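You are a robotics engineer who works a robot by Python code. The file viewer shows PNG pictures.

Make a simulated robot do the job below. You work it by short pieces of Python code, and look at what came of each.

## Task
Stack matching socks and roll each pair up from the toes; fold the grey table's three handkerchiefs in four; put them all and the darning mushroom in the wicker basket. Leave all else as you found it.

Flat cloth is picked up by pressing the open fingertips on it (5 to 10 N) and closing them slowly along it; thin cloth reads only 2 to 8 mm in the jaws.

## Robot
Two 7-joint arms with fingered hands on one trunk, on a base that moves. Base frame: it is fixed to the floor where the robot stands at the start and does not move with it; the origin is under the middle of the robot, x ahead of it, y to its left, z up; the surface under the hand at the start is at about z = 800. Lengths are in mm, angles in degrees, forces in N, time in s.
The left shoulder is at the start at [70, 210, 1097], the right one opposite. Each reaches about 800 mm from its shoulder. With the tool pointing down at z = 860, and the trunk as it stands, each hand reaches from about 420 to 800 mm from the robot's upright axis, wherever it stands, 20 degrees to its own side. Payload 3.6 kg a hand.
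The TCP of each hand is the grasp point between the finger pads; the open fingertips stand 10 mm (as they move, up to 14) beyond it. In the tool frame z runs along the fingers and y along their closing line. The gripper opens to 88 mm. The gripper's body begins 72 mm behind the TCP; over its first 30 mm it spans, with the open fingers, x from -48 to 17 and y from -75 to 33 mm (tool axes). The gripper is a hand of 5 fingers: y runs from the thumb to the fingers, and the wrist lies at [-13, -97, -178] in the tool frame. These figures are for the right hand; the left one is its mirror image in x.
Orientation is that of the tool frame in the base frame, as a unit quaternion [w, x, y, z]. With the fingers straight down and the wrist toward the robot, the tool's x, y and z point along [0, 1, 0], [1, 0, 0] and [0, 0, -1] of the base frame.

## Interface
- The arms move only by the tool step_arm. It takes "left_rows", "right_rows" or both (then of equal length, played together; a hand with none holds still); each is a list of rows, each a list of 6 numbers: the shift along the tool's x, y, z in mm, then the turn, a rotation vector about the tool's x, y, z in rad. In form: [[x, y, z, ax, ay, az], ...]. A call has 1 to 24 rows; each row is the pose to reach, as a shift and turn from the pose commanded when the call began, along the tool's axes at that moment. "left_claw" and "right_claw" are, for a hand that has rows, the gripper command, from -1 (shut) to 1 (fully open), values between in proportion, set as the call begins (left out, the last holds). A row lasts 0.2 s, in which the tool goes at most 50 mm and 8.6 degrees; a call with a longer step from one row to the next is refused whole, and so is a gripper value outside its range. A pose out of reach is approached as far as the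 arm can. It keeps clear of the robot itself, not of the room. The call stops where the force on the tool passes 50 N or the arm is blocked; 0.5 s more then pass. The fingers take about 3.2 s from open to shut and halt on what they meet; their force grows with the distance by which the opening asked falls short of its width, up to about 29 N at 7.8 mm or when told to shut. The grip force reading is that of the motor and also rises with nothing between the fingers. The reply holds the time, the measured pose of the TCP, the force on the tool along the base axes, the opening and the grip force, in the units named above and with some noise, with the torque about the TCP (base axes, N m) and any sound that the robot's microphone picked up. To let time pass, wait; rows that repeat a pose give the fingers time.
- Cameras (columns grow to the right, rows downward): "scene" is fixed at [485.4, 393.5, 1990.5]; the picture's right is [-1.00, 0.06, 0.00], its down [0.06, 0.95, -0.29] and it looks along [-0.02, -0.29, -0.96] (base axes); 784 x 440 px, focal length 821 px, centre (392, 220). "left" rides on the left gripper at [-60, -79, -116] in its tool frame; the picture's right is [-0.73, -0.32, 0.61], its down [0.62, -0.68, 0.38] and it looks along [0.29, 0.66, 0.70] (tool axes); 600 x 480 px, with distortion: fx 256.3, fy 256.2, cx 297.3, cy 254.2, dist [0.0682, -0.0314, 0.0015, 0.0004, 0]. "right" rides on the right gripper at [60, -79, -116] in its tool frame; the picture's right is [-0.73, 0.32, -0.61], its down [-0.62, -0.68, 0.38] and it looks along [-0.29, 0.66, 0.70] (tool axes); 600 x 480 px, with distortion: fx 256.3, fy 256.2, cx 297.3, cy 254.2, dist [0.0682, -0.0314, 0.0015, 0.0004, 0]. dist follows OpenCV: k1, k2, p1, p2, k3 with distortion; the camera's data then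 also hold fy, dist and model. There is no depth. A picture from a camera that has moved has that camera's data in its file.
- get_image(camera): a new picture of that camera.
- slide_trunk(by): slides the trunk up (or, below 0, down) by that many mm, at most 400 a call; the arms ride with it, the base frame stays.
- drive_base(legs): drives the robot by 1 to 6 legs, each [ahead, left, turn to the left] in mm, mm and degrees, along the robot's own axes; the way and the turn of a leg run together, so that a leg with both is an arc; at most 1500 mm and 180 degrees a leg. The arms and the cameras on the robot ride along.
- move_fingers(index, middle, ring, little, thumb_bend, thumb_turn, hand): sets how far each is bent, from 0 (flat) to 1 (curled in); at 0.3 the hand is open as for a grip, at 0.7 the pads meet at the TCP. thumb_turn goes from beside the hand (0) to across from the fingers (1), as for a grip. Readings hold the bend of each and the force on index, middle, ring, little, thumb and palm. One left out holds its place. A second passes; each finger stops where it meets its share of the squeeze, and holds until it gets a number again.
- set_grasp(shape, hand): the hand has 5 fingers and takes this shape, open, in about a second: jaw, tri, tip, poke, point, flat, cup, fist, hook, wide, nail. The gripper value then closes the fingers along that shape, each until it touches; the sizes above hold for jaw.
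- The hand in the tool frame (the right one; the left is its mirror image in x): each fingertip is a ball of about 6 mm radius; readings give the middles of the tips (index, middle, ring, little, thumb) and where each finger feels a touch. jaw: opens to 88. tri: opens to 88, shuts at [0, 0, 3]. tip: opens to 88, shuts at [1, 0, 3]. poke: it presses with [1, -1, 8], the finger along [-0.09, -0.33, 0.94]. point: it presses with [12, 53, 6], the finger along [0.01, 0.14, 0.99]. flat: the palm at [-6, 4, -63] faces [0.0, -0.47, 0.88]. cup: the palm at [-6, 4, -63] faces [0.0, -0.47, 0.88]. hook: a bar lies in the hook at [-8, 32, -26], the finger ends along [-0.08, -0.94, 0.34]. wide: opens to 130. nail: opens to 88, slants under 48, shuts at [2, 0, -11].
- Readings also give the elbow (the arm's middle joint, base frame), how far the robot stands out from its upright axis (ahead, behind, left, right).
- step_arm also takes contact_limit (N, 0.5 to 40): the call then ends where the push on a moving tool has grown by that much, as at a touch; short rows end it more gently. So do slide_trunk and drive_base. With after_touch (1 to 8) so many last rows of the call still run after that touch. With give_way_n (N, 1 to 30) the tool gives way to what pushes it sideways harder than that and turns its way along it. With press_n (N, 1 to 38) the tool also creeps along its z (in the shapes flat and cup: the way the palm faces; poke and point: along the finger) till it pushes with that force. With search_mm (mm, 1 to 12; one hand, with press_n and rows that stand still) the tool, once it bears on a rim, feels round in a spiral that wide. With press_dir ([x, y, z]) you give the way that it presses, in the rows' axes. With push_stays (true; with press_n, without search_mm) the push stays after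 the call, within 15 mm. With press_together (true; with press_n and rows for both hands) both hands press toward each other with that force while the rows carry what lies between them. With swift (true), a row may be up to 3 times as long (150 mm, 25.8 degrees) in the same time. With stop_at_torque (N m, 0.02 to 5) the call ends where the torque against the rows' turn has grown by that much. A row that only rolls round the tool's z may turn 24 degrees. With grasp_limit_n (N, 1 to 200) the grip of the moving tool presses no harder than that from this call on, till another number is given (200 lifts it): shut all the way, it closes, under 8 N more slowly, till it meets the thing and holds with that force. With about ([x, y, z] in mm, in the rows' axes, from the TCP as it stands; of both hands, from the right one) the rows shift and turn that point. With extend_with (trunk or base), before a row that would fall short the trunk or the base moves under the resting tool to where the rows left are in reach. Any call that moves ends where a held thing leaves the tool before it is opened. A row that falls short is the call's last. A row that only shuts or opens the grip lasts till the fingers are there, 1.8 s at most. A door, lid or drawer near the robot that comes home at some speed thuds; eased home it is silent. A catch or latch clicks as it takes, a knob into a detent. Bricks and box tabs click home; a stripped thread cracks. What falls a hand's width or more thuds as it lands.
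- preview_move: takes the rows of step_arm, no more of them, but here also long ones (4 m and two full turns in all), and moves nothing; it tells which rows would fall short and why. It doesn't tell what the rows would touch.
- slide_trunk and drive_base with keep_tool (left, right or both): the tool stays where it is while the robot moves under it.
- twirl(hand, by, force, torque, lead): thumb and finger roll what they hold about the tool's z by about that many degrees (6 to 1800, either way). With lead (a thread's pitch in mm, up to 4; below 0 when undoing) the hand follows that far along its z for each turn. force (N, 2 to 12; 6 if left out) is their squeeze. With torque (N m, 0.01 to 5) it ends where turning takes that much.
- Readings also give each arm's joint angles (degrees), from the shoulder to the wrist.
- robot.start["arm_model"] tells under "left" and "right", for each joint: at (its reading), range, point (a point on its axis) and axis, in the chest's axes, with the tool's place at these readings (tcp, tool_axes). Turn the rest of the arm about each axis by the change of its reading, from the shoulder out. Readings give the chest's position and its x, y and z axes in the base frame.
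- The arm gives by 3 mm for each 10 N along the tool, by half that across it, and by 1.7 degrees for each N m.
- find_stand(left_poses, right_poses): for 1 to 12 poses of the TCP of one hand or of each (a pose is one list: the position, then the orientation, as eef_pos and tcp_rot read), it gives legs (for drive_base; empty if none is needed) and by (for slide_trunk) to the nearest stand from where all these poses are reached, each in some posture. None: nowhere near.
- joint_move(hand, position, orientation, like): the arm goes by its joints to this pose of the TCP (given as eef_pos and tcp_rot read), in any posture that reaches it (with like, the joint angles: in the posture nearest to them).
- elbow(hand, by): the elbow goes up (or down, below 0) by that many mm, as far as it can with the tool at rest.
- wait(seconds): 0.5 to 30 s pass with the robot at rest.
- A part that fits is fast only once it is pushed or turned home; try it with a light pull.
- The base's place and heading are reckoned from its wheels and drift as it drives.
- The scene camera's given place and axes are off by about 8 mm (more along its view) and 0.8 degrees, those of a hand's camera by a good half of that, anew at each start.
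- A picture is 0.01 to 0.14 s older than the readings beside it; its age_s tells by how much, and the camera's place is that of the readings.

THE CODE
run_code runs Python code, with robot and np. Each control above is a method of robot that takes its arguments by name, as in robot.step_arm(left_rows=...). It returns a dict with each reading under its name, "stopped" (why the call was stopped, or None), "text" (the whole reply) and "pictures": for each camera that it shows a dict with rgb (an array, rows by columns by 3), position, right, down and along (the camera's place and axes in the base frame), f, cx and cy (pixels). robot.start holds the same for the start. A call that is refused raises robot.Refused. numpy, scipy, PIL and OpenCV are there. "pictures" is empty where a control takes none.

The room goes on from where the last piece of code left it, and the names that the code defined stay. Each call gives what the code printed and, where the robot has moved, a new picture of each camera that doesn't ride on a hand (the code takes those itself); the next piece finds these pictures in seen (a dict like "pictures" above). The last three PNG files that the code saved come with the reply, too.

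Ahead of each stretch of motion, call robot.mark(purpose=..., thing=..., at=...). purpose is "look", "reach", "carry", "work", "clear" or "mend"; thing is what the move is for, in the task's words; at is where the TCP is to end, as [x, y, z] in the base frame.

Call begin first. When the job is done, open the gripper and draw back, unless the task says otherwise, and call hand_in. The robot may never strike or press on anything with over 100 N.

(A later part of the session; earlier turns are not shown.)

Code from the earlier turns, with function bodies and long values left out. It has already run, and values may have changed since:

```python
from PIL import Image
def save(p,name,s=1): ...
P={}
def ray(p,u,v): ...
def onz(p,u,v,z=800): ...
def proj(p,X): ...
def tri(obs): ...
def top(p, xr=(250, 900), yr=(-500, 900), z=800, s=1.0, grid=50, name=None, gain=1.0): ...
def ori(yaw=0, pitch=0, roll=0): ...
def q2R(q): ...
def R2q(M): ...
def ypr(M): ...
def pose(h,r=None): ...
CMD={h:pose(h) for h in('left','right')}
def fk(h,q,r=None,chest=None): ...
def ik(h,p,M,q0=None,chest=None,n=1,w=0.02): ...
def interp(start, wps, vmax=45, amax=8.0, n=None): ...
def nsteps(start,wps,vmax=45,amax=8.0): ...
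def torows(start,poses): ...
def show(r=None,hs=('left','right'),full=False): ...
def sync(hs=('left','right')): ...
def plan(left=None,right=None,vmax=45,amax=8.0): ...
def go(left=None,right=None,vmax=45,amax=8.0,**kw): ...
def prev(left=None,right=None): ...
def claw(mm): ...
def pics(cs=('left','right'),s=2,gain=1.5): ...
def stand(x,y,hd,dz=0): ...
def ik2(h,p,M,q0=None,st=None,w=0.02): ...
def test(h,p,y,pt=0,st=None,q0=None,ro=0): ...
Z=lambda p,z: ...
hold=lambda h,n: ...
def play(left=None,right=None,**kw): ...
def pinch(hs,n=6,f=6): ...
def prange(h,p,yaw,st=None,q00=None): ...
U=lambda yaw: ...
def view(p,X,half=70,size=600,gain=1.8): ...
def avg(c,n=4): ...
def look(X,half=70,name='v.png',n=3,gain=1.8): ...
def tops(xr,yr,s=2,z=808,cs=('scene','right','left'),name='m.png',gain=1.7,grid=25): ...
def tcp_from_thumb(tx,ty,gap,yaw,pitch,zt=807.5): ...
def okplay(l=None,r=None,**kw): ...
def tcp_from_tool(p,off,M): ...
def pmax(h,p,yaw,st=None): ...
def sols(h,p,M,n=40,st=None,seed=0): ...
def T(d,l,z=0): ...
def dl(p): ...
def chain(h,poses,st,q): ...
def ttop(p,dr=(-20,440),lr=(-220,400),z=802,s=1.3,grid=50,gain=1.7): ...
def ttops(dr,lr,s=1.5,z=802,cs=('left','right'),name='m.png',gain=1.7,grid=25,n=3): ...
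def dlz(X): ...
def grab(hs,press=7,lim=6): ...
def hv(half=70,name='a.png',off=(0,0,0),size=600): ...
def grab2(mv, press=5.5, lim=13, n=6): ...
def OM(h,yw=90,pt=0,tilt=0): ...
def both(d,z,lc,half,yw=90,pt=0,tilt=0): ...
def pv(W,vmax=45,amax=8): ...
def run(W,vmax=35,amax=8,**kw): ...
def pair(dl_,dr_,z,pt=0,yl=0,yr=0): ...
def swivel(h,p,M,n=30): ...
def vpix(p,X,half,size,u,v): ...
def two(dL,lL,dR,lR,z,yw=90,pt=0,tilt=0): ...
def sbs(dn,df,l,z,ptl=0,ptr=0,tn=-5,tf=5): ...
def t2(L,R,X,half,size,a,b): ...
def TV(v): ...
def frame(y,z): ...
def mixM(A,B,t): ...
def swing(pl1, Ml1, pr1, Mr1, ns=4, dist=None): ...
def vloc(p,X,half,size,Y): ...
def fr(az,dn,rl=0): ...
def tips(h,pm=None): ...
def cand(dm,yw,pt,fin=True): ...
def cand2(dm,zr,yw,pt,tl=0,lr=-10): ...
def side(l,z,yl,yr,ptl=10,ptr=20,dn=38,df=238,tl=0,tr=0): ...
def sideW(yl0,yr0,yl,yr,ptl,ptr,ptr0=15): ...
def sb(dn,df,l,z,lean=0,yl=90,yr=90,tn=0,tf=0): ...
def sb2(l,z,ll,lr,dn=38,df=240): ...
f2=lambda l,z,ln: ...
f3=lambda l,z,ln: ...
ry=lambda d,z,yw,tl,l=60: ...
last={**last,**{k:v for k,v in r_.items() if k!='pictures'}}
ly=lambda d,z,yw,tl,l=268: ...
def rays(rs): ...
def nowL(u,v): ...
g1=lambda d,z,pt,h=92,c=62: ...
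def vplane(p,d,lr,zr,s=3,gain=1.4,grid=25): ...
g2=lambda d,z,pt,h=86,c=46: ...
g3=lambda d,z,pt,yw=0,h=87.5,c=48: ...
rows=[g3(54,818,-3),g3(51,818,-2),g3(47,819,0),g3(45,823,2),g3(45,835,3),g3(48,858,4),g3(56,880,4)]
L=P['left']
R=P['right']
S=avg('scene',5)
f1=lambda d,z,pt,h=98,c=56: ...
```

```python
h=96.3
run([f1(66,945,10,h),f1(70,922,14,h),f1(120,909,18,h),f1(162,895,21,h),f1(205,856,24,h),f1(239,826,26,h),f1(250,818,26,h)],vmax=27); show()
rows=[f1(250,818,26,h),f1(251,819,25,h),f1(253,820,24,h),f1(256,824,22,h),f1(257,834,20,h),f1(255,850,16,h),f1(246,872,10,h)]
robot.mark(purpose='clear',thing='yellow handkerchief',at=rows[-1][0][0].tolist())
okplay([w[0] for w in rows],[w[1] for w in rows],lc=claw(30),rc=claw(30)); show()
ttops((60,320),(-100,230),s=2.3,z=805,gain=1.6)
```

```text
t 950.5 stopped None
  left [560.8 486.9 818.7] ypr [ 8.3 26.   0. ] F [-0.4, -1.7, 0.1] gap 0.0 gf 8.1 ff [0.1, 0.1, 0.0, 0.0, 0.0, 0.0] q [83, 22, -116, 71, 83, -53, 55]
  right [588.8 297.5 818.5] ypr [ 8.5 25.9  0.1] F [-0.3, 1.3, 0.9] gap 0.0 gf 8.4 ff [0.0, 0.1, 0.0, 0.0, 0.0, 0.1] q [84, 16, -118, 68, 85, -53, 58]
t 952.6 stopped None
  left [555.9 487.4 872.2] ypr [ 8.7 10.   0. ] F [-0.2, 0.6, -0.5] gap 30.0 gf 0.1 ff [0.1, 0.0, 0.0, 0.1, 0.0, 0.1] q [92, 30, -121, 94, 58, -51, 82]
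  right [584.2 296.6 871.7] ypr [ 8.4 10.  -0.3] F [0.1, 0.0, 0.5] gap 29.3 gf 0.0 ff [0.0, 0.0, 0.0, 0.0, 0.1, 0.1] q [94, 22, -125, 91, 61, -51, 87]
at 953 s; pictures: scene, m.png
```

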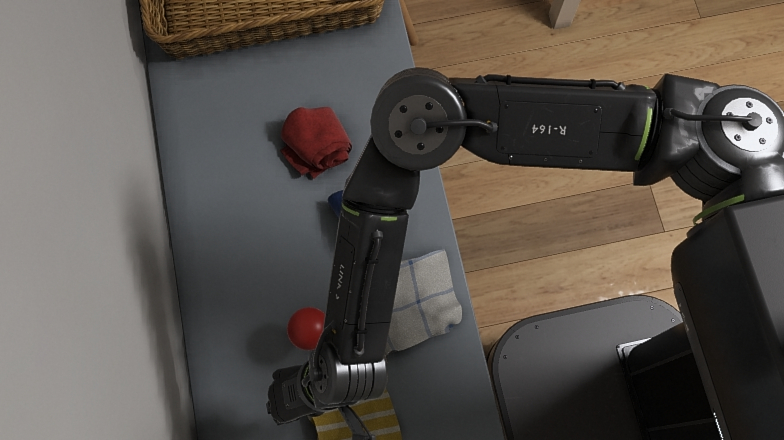

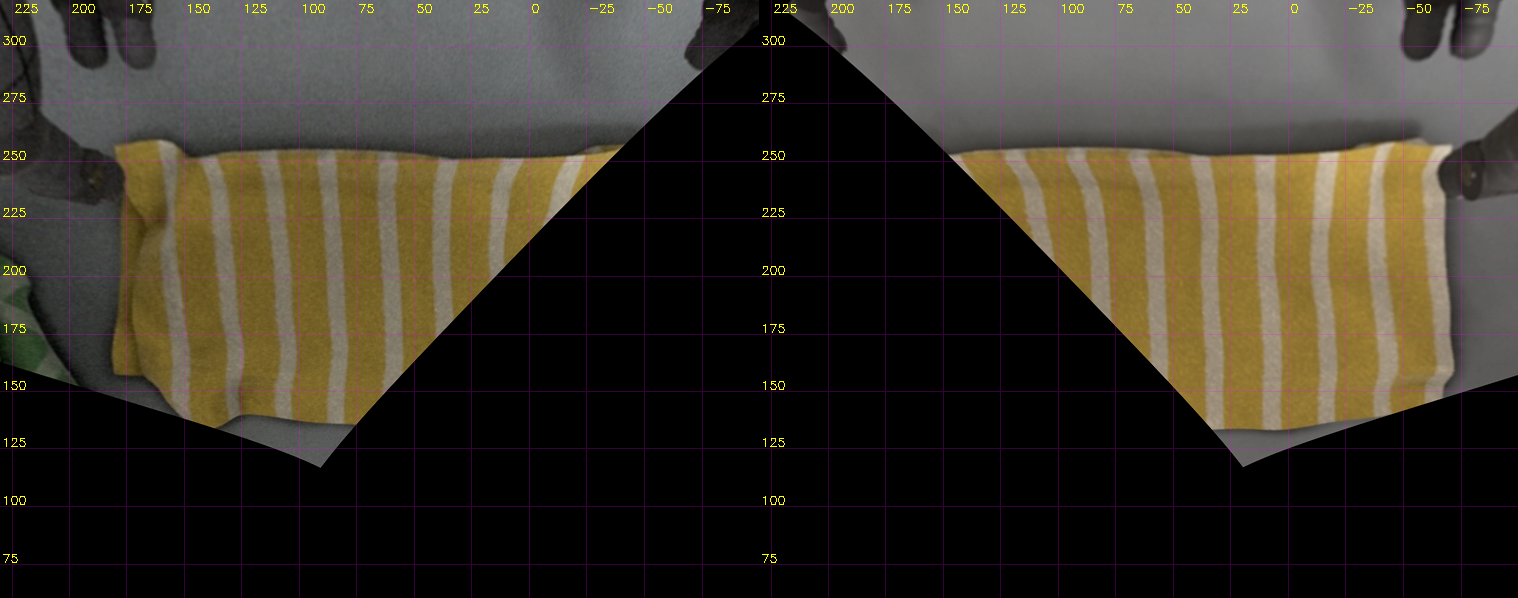

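```python
W=[((T(242,110,880),OM('left',70,3,3)),(T(165,-10,868),OM('right',72,0,-3)))]
robot.mark(purpose='reach',thing='yellow handkerchief',at=T(243,54,812).tolist())
run(W,vmax=42,lc=claw(54),rc=claw(54)); show()
R=avg('right',6);L=avg('left',6)
Image.fromarray(np.hstack([view(R,T(150,50,805),70,750,1.5),view(R,T(170,-55,805),70,750,1.5)])).save('v.png')
ttops((60,320),(-100,230),s=2.3,z=804,gain=1.6)
```

```text
t 955.9 stopped None
  left [557.9 443.7 880.2] ypr [-61.9   3.8  -2.9] F [-0.8, 0.4, -0.1] gap 54.7 gf 0.0 ff [0.0, 0.0, 0.0, 0.0, 0.0, 0.1] q [85, 31, -109, 80, 111, -38, -33]
  right [499.5 314.3 868.3] ypr [80.4 -1.2 -2.8] F [0.4, -0.1, 0.8] gap 54.0 gf 0.0 ff [0.0, 0.1, 0.1, 0.1, 0.0, 0.1] q [97, 31, -132, 104, 77, -14, 8]
at 956 s; pictures: scene, v.png, m.png
```

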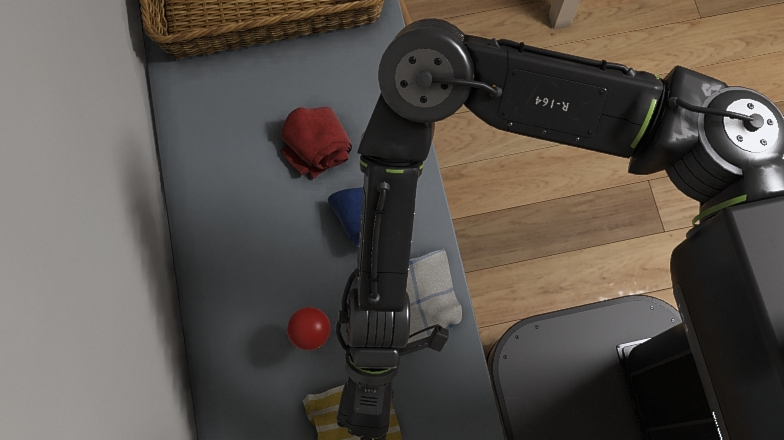

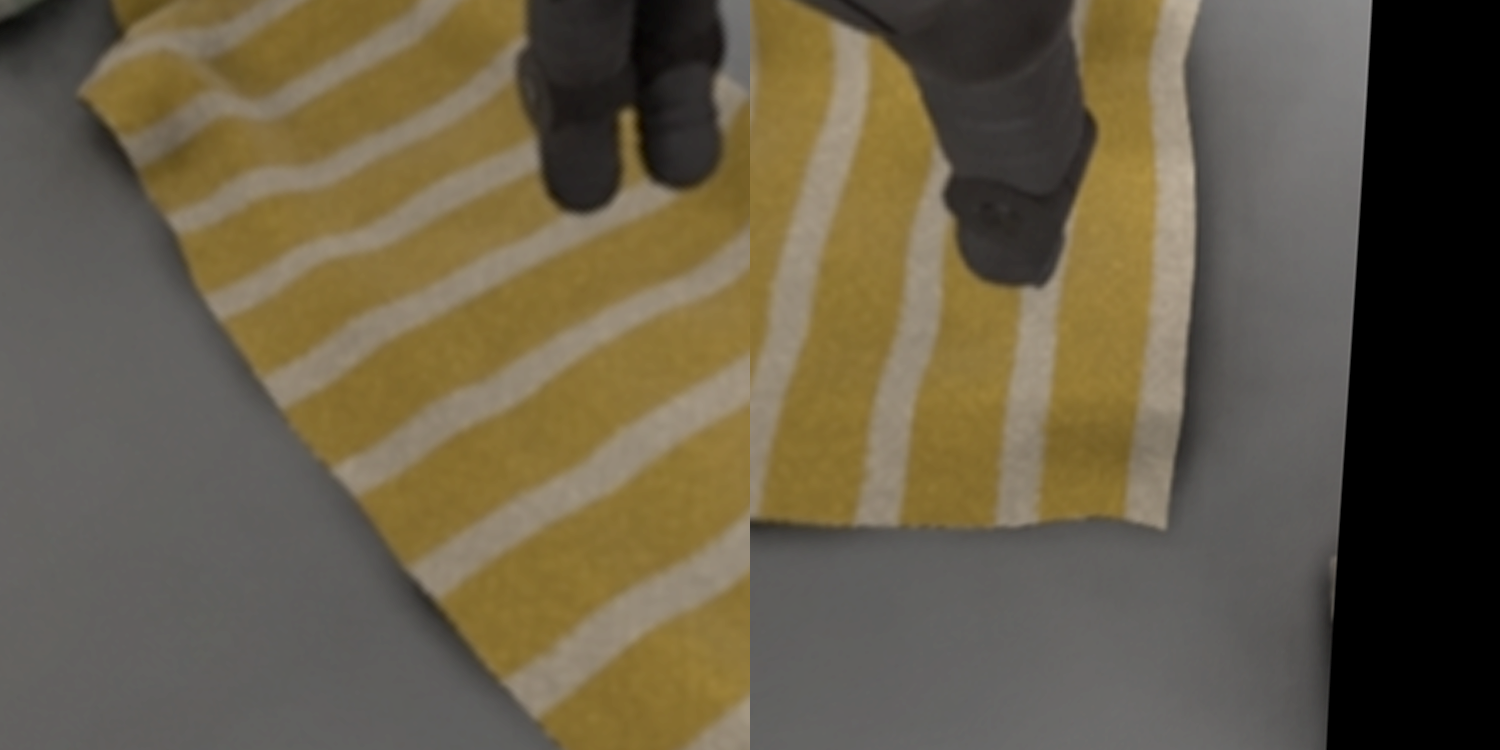

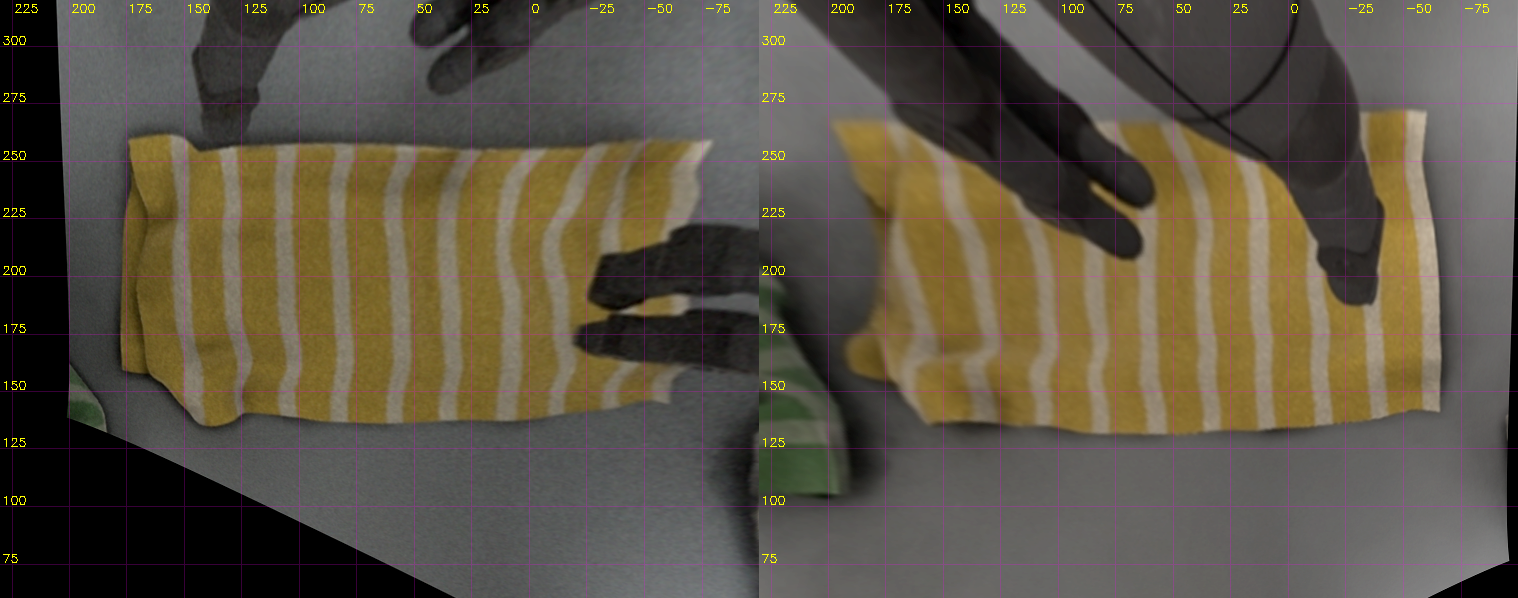

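```python
W=[sbs(170,243,56,845,0,0,-4,4),sbs(170,243,56,814,0,0,-4,4)]
print(pv(W))
run(W,vmax=30)
robot.mark(purpose='work',thing='yellow handkerchief',at=T(243,56,950).tolist())
grab2({'left':(0,0,0),'right':(0,0,0)},press=7,lim=13,n=6)
show(full=True)
run([sbs(170,243,56,826,0,0,-4,4),sbs(170,243,56,868,0,0,-4,4)],vmax=20,grasp_limit_n=10); show()
hv(85,off=(0,0,-25),size=720)
```

```text
['every row is in reach']
[('left', 809.8, 8.8), ('right', 810.8, 8.0)]
t 964.6 stopped None
  left [566.4 390.6 810.1] ypr [-81.5   0.4  -3.9] F [-2.3, 0.7, 8.2] gap 0.0 gf 13.3 ff [0.0, 0.1, 0.0, 0.1, 0.0, 0.0] q [69, 16, -97, 52, 119, -52, -69]
    tips [[-4.0, 1.0, 2.7], [7.5, 0.9, 1.0], [21.1, -4.5, -54.6], [31.0, -4.8, -58.6], [1.3, -11.4, 2.6]] bend [0.7, 0.72, 1.0, 1.0, 0.67, 1.0] elbow [331.0, 604.0, 1103.0]
  right [494.9 379.8 811.4] ypr [98.5 -0.  -4. ] F [1.4, 0.7, 6.2] gap 0.0 gf 12.8 ff [0.0, 0.1, 0.0, 0.0, 0.0, 0.0] q [78, 21, -116, 84, 106, -25, -43]
    tips [[8.1, 2.2, 2.9], [-7.6, 0.8, 4.6], [-21.8, -3.9, -55.0], [-31.0, -5.1, -58.7], [-1.8, -10.9, 2.5]] bend [0.7, 0.71, 1.0, 1.0, 0.67, 1.0] elbow [421.0, 50.0, 1145.0]
t 966.3 stopped None
  left [567.2 391.8 868.8] ypr [-81.5  -0.   -4. ] F [-0.6, 0.5, -1.1] gap 0.0 gf 9.6 ff [0.0, 0.0, 0.0, 0.1, 0.0, 0.0] q [74, 21, -96, 63, 117, -54, -61]
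  right [495.7 380.6 868.7] ypr [98.5 -0.  -4. ] F [1.0, 0.3, 0.7] gap 0.0 gf 10.1 ff [0.0, 0.0, 0.0, 0.0, 0.1, 0.0] q [86, 24, -115, 91, 104, -28, -36]
at 966 s; pictures: scene, a.png
```

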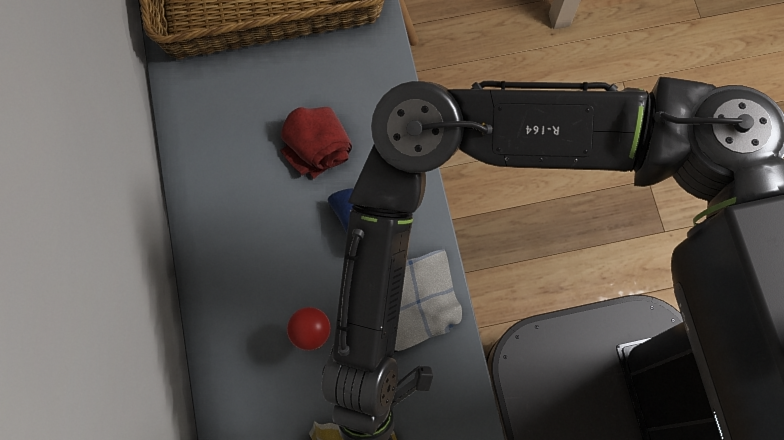

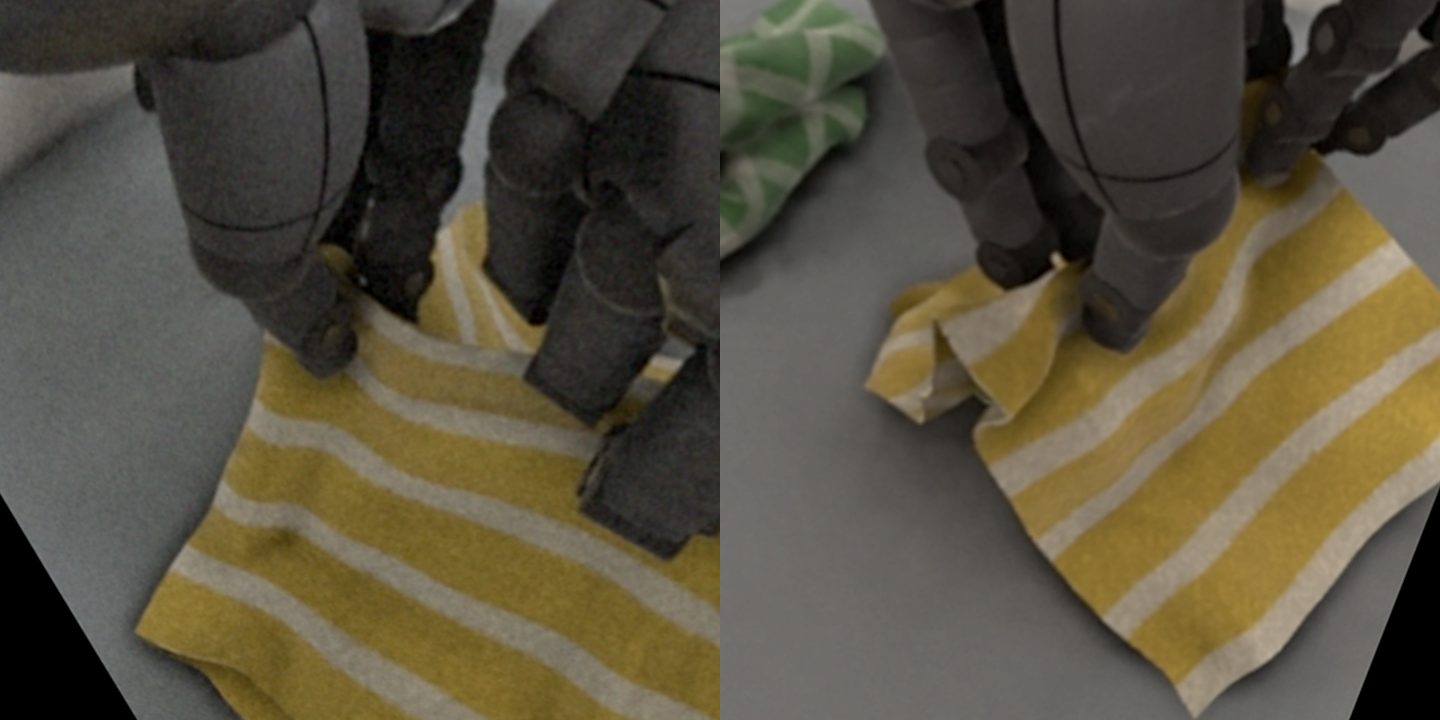

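```python
f4=lambda l,z,ln,dn=58: sbs(dn,dn+73,l,z,ln,-ln,-4,4)
Wl=[f4(62,925,0,150),f4(85,948,0,75)]
Ws=[f4(90,914,10),f4(48,904,18),f4(6,897,23),f4(-34,860,24),f4(-66,830,25),f4(-77,821,25)]
print(pv(Wl+Ws))
run(Wl,vmax=25); show()
hv(100,off=(0,0,-55),size=740)
```

```text
['every row is in reach']
t 969.0 stopped None
  left [468.4 406.1 947.8] ypr [-81.5  -0.2  -4. ] F [-0.4, -0.3, -1.1] gap 0.0 gf 10.5 ff [0.1, 0.0, 0.0, 0.1, 0.1, 0.0] q [87, 40, -102, 102, 111, -47, -39]
  right [397.  395.4 947.6] ypr [98.5  0.1 -3.9] F [0.9, 0.6, 0.6] gap 0.0 gf 10.4 ff [0.0, 0.0, 0.1, 0.0, 0.1, 0.0] q [106, 21, -124, 117, 80, -22, 9]
at 969 s; pictures: scene, a.png
```

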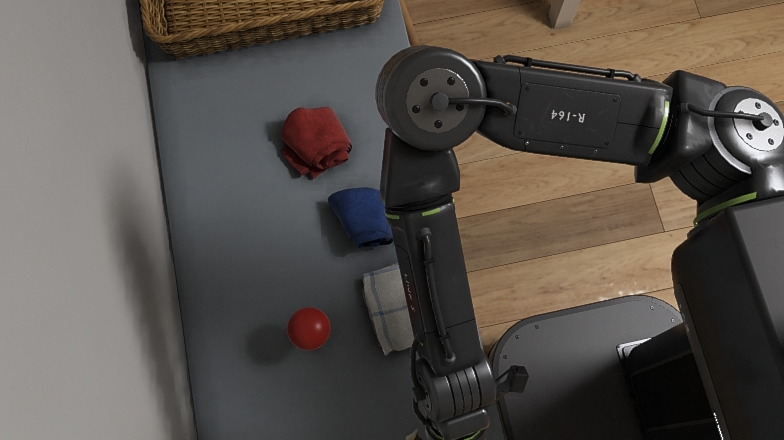

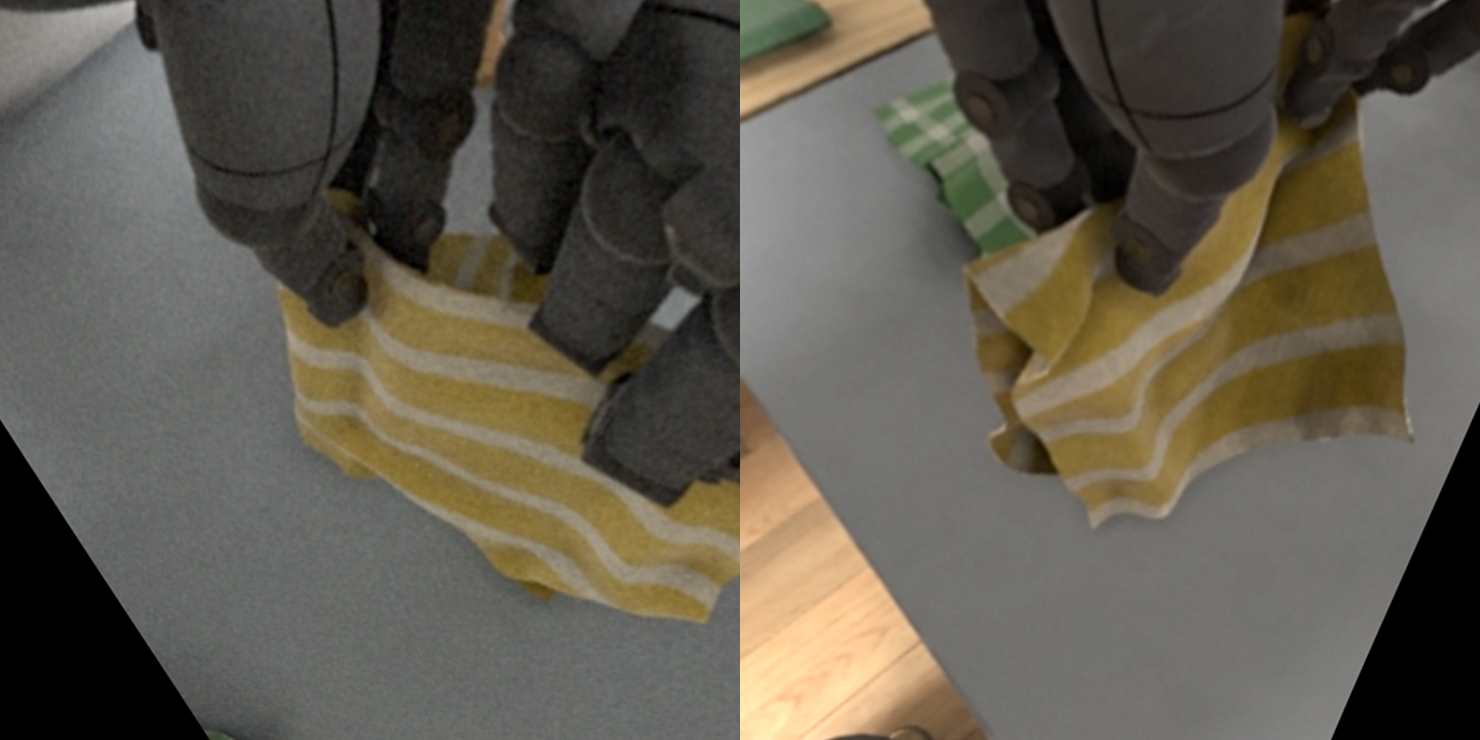

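```python
L=P['left'];R=P['right']
XL=CMD['left'][0]+np.array([0,0,-55]);XR=CMD['right'][0]+np.array([0,0,-55])
for z in (835,845,855):
    f=lambda p,X,u,v: dlz(onz(p,*vpix(p,X,100,740,u,v),z))[:2]
    print(z,'Rhalf near',f(R,XR,353,527),'n2',f(R,XR,425,515),'mid',f(R,XR,500,450),'far',f(R,XR,672,440),'| Lhalf far',f(L,XL,302,440),'mid',f(L,XL,480,545),'near',f(L,XL,708,622))
print(dlz(CMD['left'][0]),dlz(CMD['right'][0]))
```

```text
835 Rhalf near [55.8 70.8] n2 [76.1 58.7] mid [111.3  59.1] far [158.8  23.3] | Lhalf far [168.9  94.9] mid [100.2  93.5] near [30.7 76.4]
845 Rhalf near [53.7 67.9] n2 [73.1 56.4] mid [106.6  56.7] far [152.1  22.6] | Lhalf far [165.7  97.9] mid [100.1  96.5] near [33.5 80.2]
855 Rhalf near [51.5 65. ] n2 [70.  54.1] mid [102.   54.4] far [145.4  21.8] | Lhalf far [162.6 100.9] mid [99.9 99.6] near [36.3 84. ]
[147.5  85.5 947.8] [ 75.3  85.3 947.6]
at 969 s; pictures: none, as the robot has not moved
```

```python
robot.mark(purpose='work',thing='yellow handkerchief',at=T(131,54,821).tolist())
Ws=[f4(-20,945,-2),f4(-62,932,-6),f4(-60,913,-12),f4(-26,902,-18),f4(13,862,-23),f4(43,831,-25),f4(54,821,-26)]
print(pv(Ws)); run(Ws,vmax=25); show()
rows=[f4(54,821,-26),f4(57,821,-22),f4(62,821,-17),f4(67,823,-12),f4(69,830,-9),f4(68,848,-6),f4(65,872,-3)]
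robot.mark(purpose='clear',thing='yellow handkerchief',at=rows[-1][0][0].tolist())
okplay([w[0] for w in rows],[w[1] for w in rows],lc=claw(36),rc=claw(36)); show()
ttops((-10,260),(-130,240),s=2.05,z=808,gain=1.6)
hv(100,off=tuple(TV((0,-45,-55))),size=700)
```

```text
['every row is in reach']
t 973.1 stopped None
  left [456.1 372.9 821. ] ypr [-80.  -26.   -4.6] F [-0.2, 2.0, -1.1] gap 0.0 gf 9.6 ff [0.0, 0.0, 0.0, 0.0, 0.1, 0.0] q [48, 38, -80, 86, 128, -40, -82]
  right [383.9 362.  820.7] ypr [96.3 26.  -4.4] F [1.1, 1.1, 1.5] gap 0.0 gf 10.1 ff [0.0, 0.0, 0.0, 0.0, 0.1, 0.1] q [83, 12, -119, 105, 67, -52, 12]
t 975.2 stopped None
  left [455.6 383.7 872.3] ypr [-81.2  -2.8  -3.7] F [-0.3, 0.8, -1.1] gap 36.1 gf 0.0 ff [0.0, 0.0, 0.1, 0.0, 0.0, 0.0] q [74, 37, -100, 99, 103, -40, -40]
  right [383.8 372.3 872.7] ypr [98.3  3.3 -4. ] F [0.0, -0.3, 0.4] gap 36.5 gf 0.1 ff [0.0, 0.0, 0.0, 0.0, 0.0, 0.0] q [80, 28, -111, 116, 63, -38, 5]
at 975 s; pictures: scene, m.png, a.png
```

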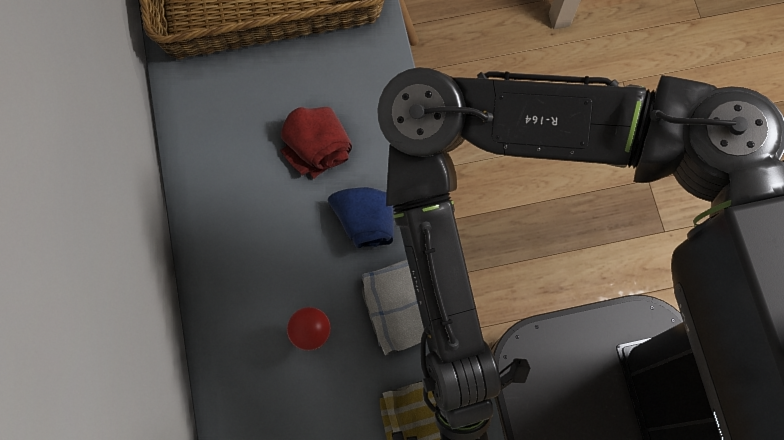

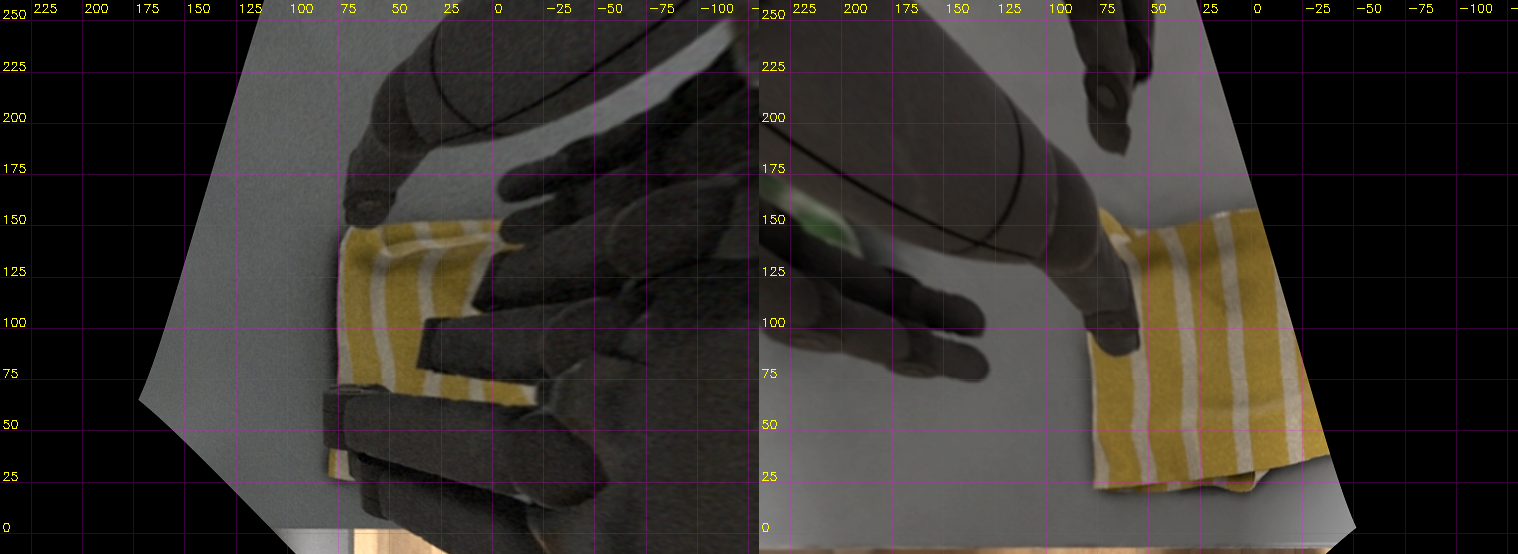

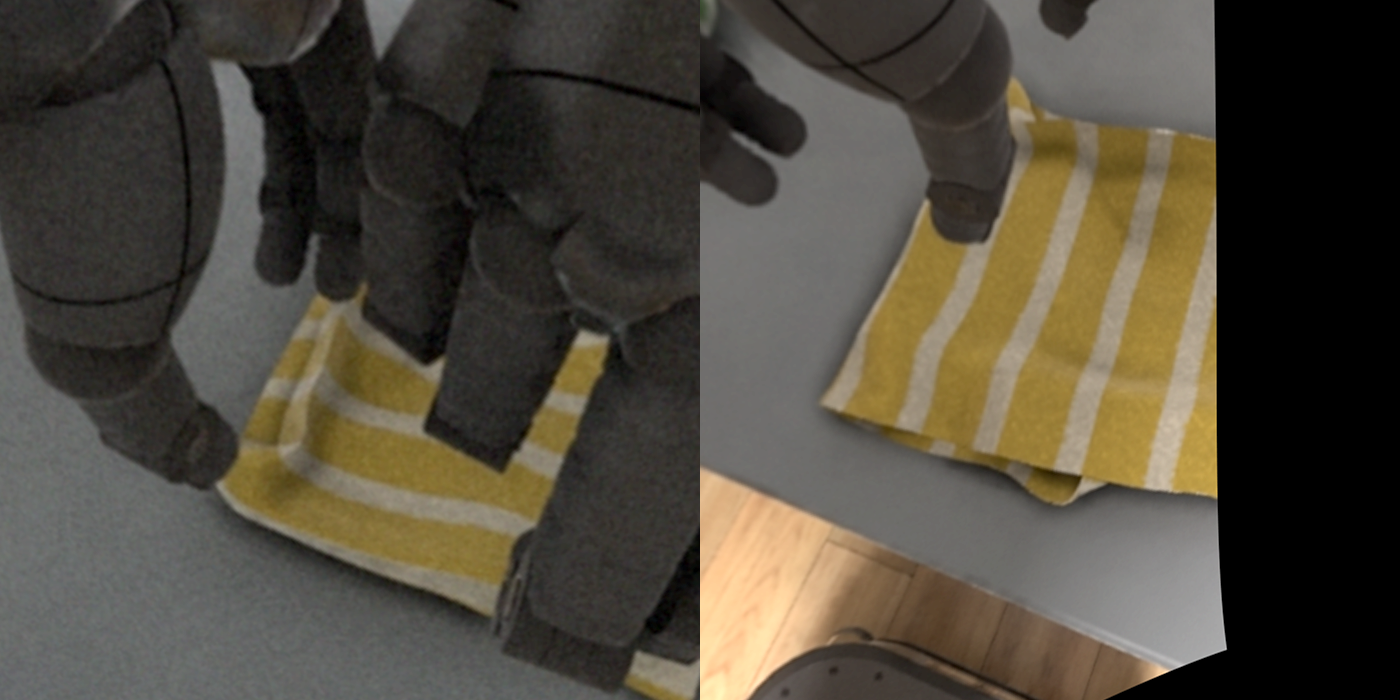

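```python
robot.mark(purpose='mend',thing='green handkerchief',at=T(136,289,812).tolist())
W=[((T(175,205,905),OM('left',45,0)),(T(95,75,900),OM('right',45,0)))]
run(W,vmax=42,lc=claw(26),rc=claw(24))
last=robot.drive_base(legs=[[0,150,0]]); sync(); show(); print(last['robot x, y, heading'], dl(np.array(last['robot x, y, heading'][:2]+[0])))
W=[((T(165,405,925),OM('left',15,0)),(T(130,262,880),OM('right',-15,0)))]
print(pv(W)); run(W,vmax=42); show()
ttops((60,280),(160,380),s=3.4,z=805,gain=1.7)
```

```text
t 979.4 stopped None
  left [454.7 676.4 903.9] ypr [-36.7  -0.1  -0.4] F [0.1, -0.3, -0.7] gap 23.6 gf 0.2 ff [0.0, 0.1, 0.0, 0.1, 0.0, 0.0] q [81, 59, -104, 113, 66, -36, 18]
  right [394.8 536.3 899.7] ypr [53.6 -0.3  0.1] F [0.6, -0.2, 0.7] gap 23.2 gf 0.2 ff [0.1, 0.1, 0.0, 0.0, 0.1, 0.1] q [69, 28, -96, 120, 35, -63, 58]
[3.2, 438.1, 8.5] [-308.1  185.1]
['every row is in reach']
t 981.6 stopped None
  left [439.5 723.6 925.5] ypr [-6.8 -0.1 -0.1] F [-1.2, -0.3, -0.4] gap 23.6 gf 0.1 ff [0.0, 0.1, 0.0, 0.0, 0.0, 0.0] q [78, 67, -98, 123, 43, -52, 58]
  right [426.1 577.3 880.3] ypr [-6.6  0.2 -0. ] F [0.1, 0.3, 0.8] gap 23.2 gf 0.0 ff [0.0, 0.0, 0.1, 0.1, 0.1, 0.1] q [92, -5, -121, 99, 55, -81, 131]
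at 982 s; pictures: scene, m.png
```

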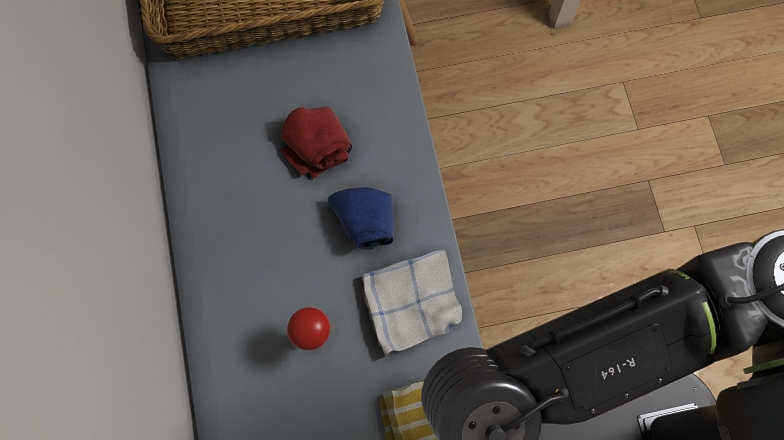

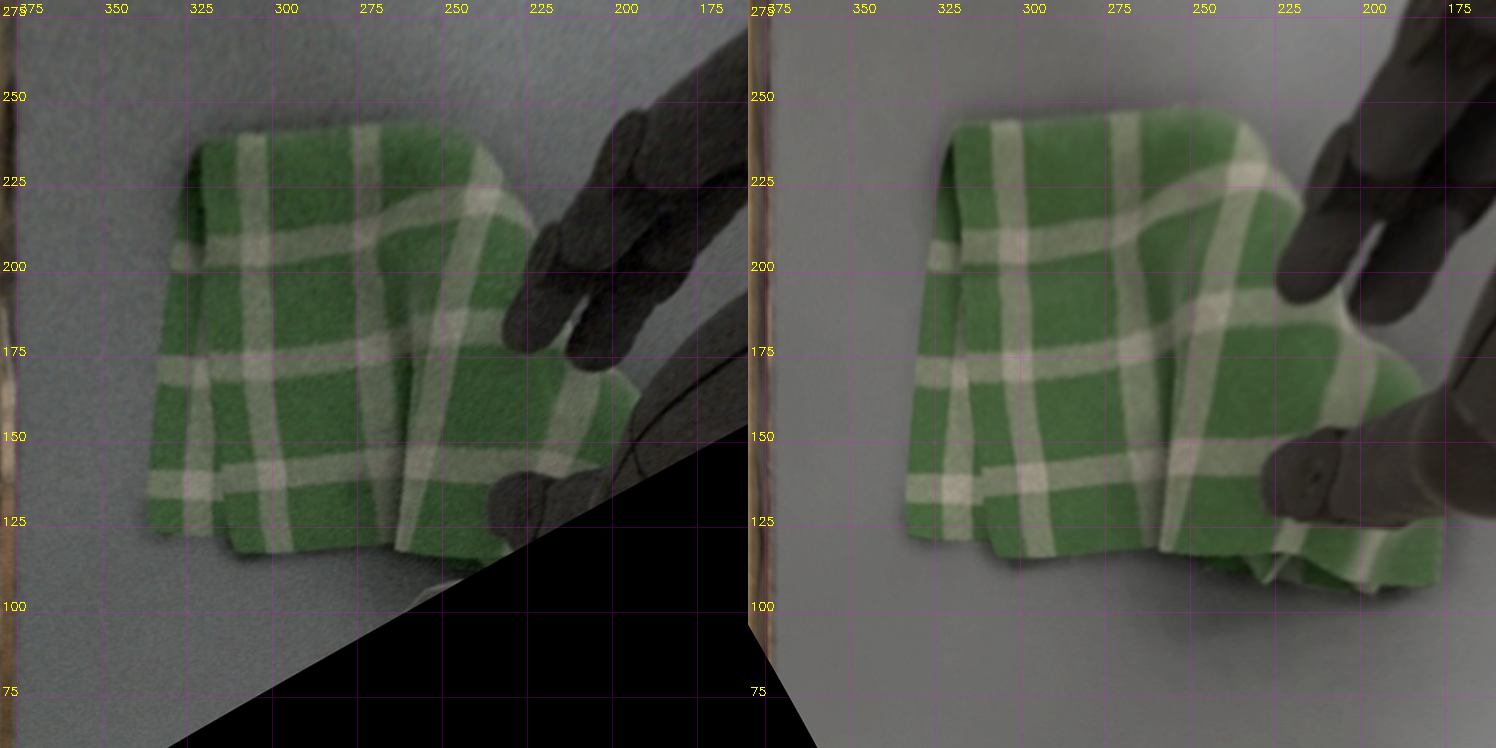

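```python
Mr=OM('right',-30,0); Lw=(T(205,450,925),OM('left',25,0))
W=[(Lw,(T(137,290,845),Mr)),(Lw,(T(138,293,815),Mr))]
print(pv(W)); run(W,vmax=30)
grab2({'right':(0,0,0)},press=5.5,lim=11,n=3); show(hs=('right',),full=True)
okplay(None,interp(CMD['right'],[(T(139,292,828),Mr),(T(150,278,868),OM('right',-22,0))],n=[1,3]),grasp_limit_n=9); show(hs=('right',))
L=avg('left',4);R=avg('right',4); X=T(150,300,830)
Image.fromarray(np.hstack([view(L,X,80,720,2.0),view(R,X,80,720,1.6)])).save('v.png')
```

```text
['every row is in reach']
[('right', 813.2, 1.2)]
t 986.3 stopped None
  right [427.7 610.1 810.2] ypr [-21.6  -0.1   0.1] F [-0.4, 0.0, 4.6] gap 0.0 gf 11.2 ff [0.0, 0.0, 0.0, 0.0, 0.0, 0.0] q [81, -17, -126, 76, 60, -80, 138]
    tips [[6.7, 0.0, 2.7], [-8.5, 2.2, 2.1], [-20.9, -5.2, -54.7], [-28.8, -6.4, -57.7], [-1.1, -1.4, 1.8]] bend [0.71, 0.71, 1.0, 1.0, 0.7, 1.0] elbow [362.0, 393.0, 1155.0]
t 987.7 stopped None
  right [443.  596.9 869.3] ypr [-13.8  -0.2   0. ] F [0.3, -0.1, 0.6] gap 0.0 gf 3.1 ff [0.0, 0.1, 0.0, 0.1, 0.0, 0.0] q [90, -10, -121, 88, 59, -81, 132]
at 988 s; pictures: scene, v.png
```

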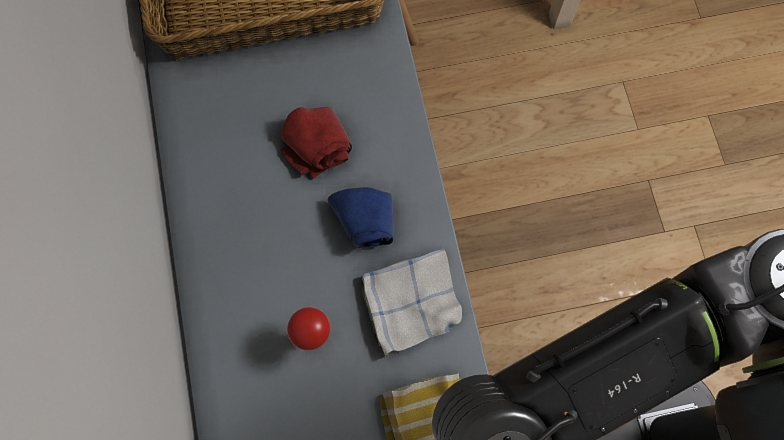

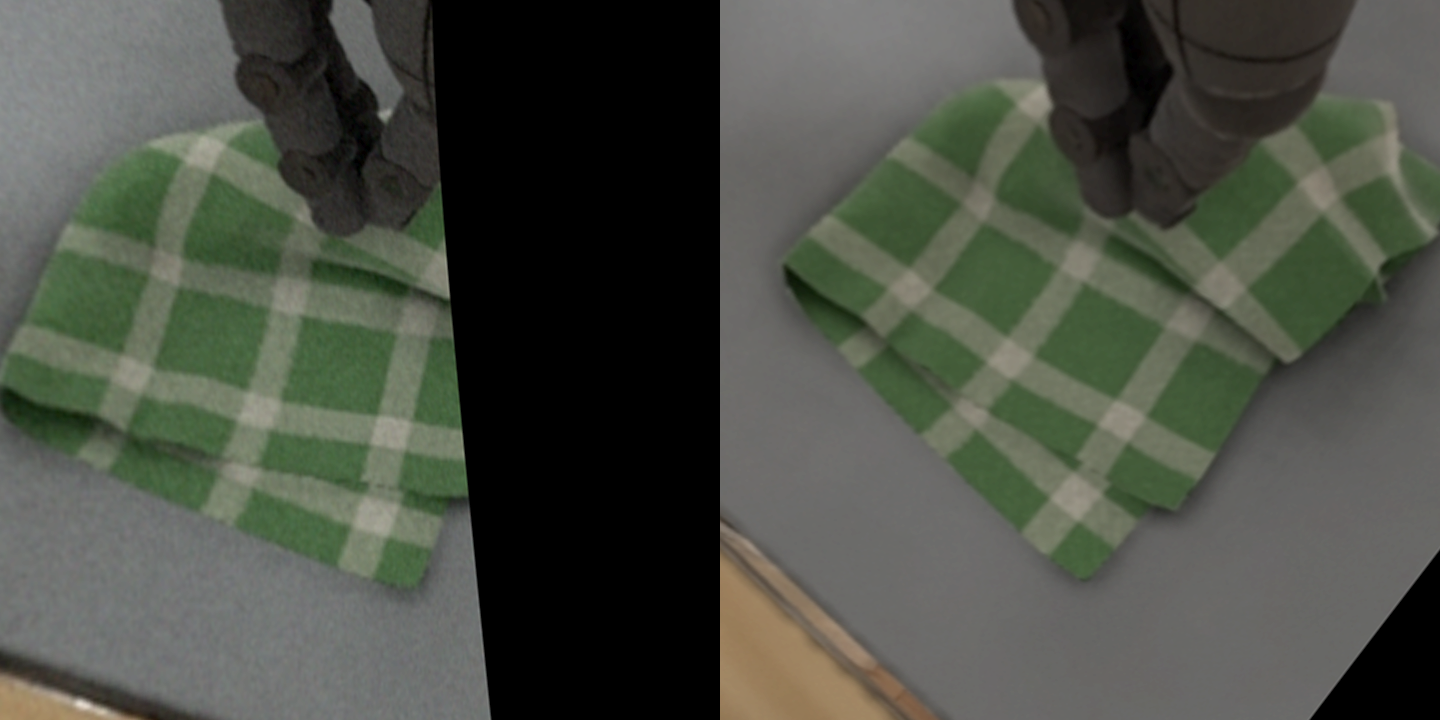

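```python
print(dlz(onz(R,*vpix(R,X,80,720,457,512),806)),dlz(onz(R,*vpix(R,X,80,720,365,580),805)))
def grab3(mv,press=6,lim=11.5,n=3):
    g=lambda k:[hold(h,k) if h in mv else None for h in('left','right')]
    for i in range(3):
        play(*g(3 if i==0 else 2),press_n=press)
        fs=[last[h+'_force'][2] for h in mv]; print([(h,round(float(pose(h)[0][2]),1),last[h+'_force'][2]) for h in mv])
        if min(fs)>0.62*press: break
    rows=[]
    for h in('left','right'):
        if h in mv:
            p,M=CMD[h]; e=(p+np.array(mv[h],float),M); rows.append(interp(CMD[h],[e],n=[n])+[e]*3)
        else: rows.append(None)
    play(*rows,lc=-1 if 'left' in mv else None,rc=-1 if 'right' in mv else None,press_n=press,grasp_limit_n=lim)
c=dlz(onz(R,*vpix(R,X,80,720,457,512),806))
tgt=(c[0]+24,c[1]-19)
robot.mark(purpose='mend',thing='green handkerchief',at=T(*tgt,811).tolist())
okplay(None,interp(CMD['right'],[(T(*tgt,835),Mr),(T(*tgt,812),Mr)],n=[4,2]),rc=claw(28))
grab3({'right':(0,0,0)},press=6.5,lim=12,n=3); show(hs=('right',),full=True)
okplay(None,interp(CMD['right'],[(T(*tgt,828),Mr),(T(150,278,868),OM('right',-22,0))],n=[1,3]),grasp_limit_n=9); show(hs=('right',))
L=avg('left',4);R=avg('right',4); X=T(150,300,830)
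Image.fromarray(np.hstack([view(L,X,80,720,2.0),view(R,X,80,720,1.6)])).save('v.png')
```

```text
[114.9 307.3 806. ] [122.  332.8 805. ]
[('right', 810.8, 7.5)]
t 993.8 stopped None
  right [430.5 605.9 811.4] ypr [-21.1   0.3   0.2] F [1.2, 1.8, 7.8] gap 0.0 gf 11.8 ff [0.0, 0.0, 0.1, 0.0, 0.0, 0.1] q [81, -16, -126, 77, 59, -80, 137]
    tips [[8.4, 3.0, 4.1], [-11.0, 3.9, 4.4], [-21.6, -5.1, -53.9], [-30.9, -5.5, -59.4], [-2.1, -9.1, 4.0]] bend [0.69, 0.7, 1.0, 1.0, 0.7, 1.0] elbow [366.0, 386.0, 1155.0]
t 995.1 stopped None
  right [442.3 597.  869.6] ypr [-14.   -0.2  -0.3] F [0.2, 0.0, 0.6] gap 0.0 gf 8.9 ff [0.0, 0.0, 0.0, 0.1, 0.0, 0.1] q [90, -10, -122, 88, 60, -81, 132]
at 995 s; pictures: scene, v.png
```

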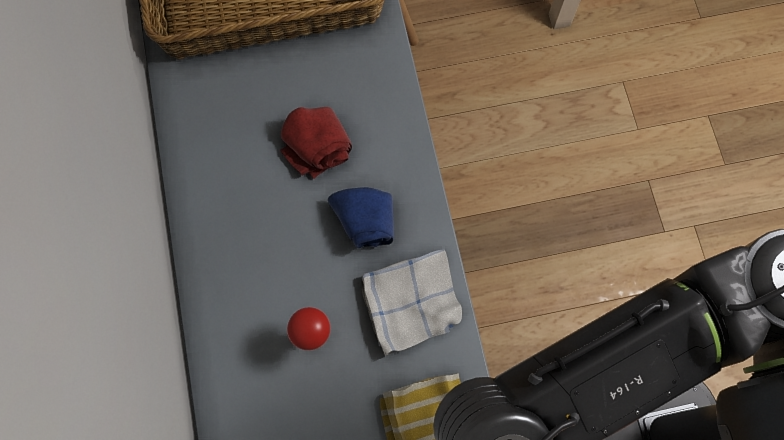

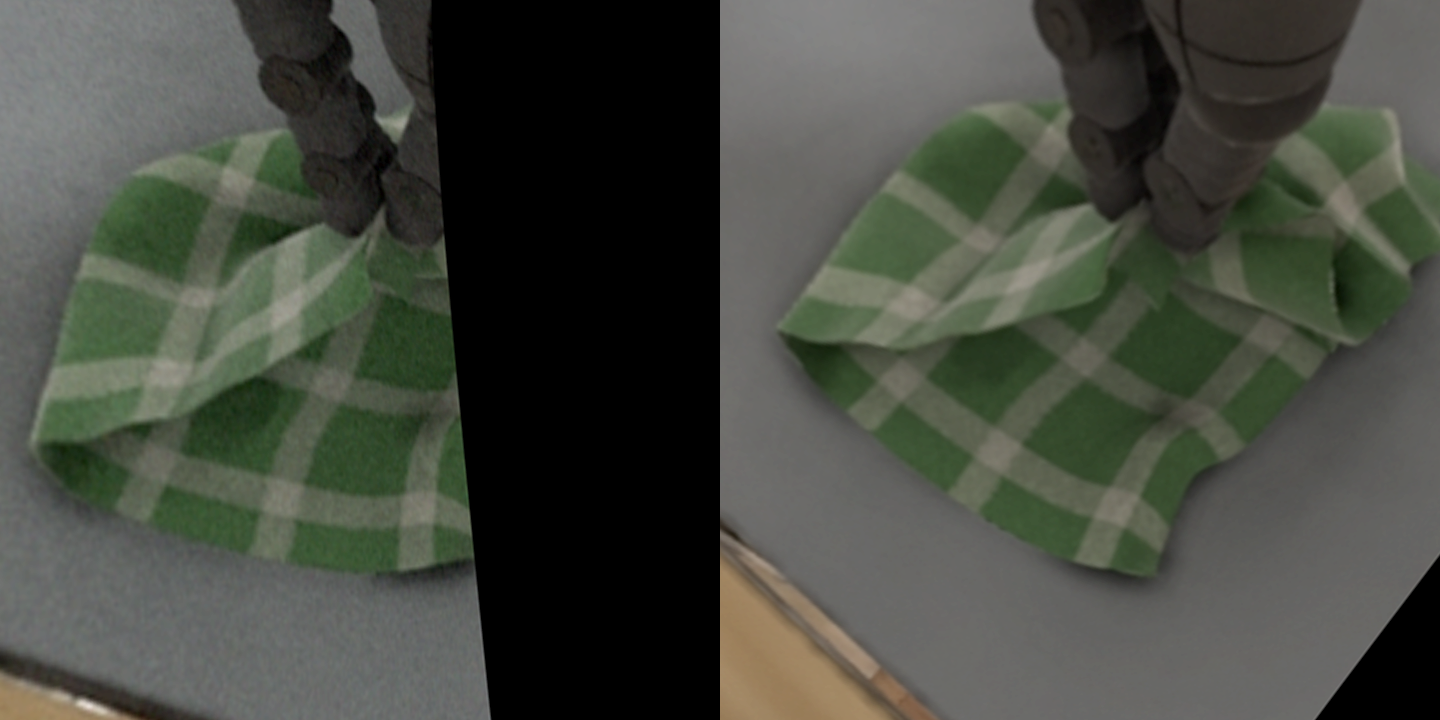

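```python
W=[((T(170,390,900),OM('left',10,0)),(T(180,245,895),OM('right',20,0))),((T(140,315,860),OM('left',0,0)),(T(200,215,905),OM('right',55,0)))]
print(pv(W+[((T(135,303,811),OM('left',0,0)),W[1][1])]))
robot.mark(purpose='mend',thing='green handkerchief',at=T(135,303,811).tolist())
run(W,vmax=32,lc=claw(28)); show()
ttops((60,280),(160,380),s=3.4,z=805,gain=1.7)
```

```text
['every row is in reach']
t 998.1 stopped None
  left [427.2 631.9 860.3] ypr [ 8.1 -0.4 -0.1] F [-0.4, -0.3, -0.6] gap 25.8 gf 0.1 ff [0.0, 0.2, 0.0, 0.1, 0.0, 0.1] q [65, 47, -98, 123, 22, -74, 89]
  right [502.4 542.2 905.3] ypr [63.5  0.1 -0. ] F [0.1, -0.2, 0.3] gap 0.0 gf 9.2 ff [0.0, 0.0, 0.0, 0.1, 0.0, 0.0] q [99, 18, -127, 97, 66, -23, 44]
at 998 s; pictures: scene, m.png
```

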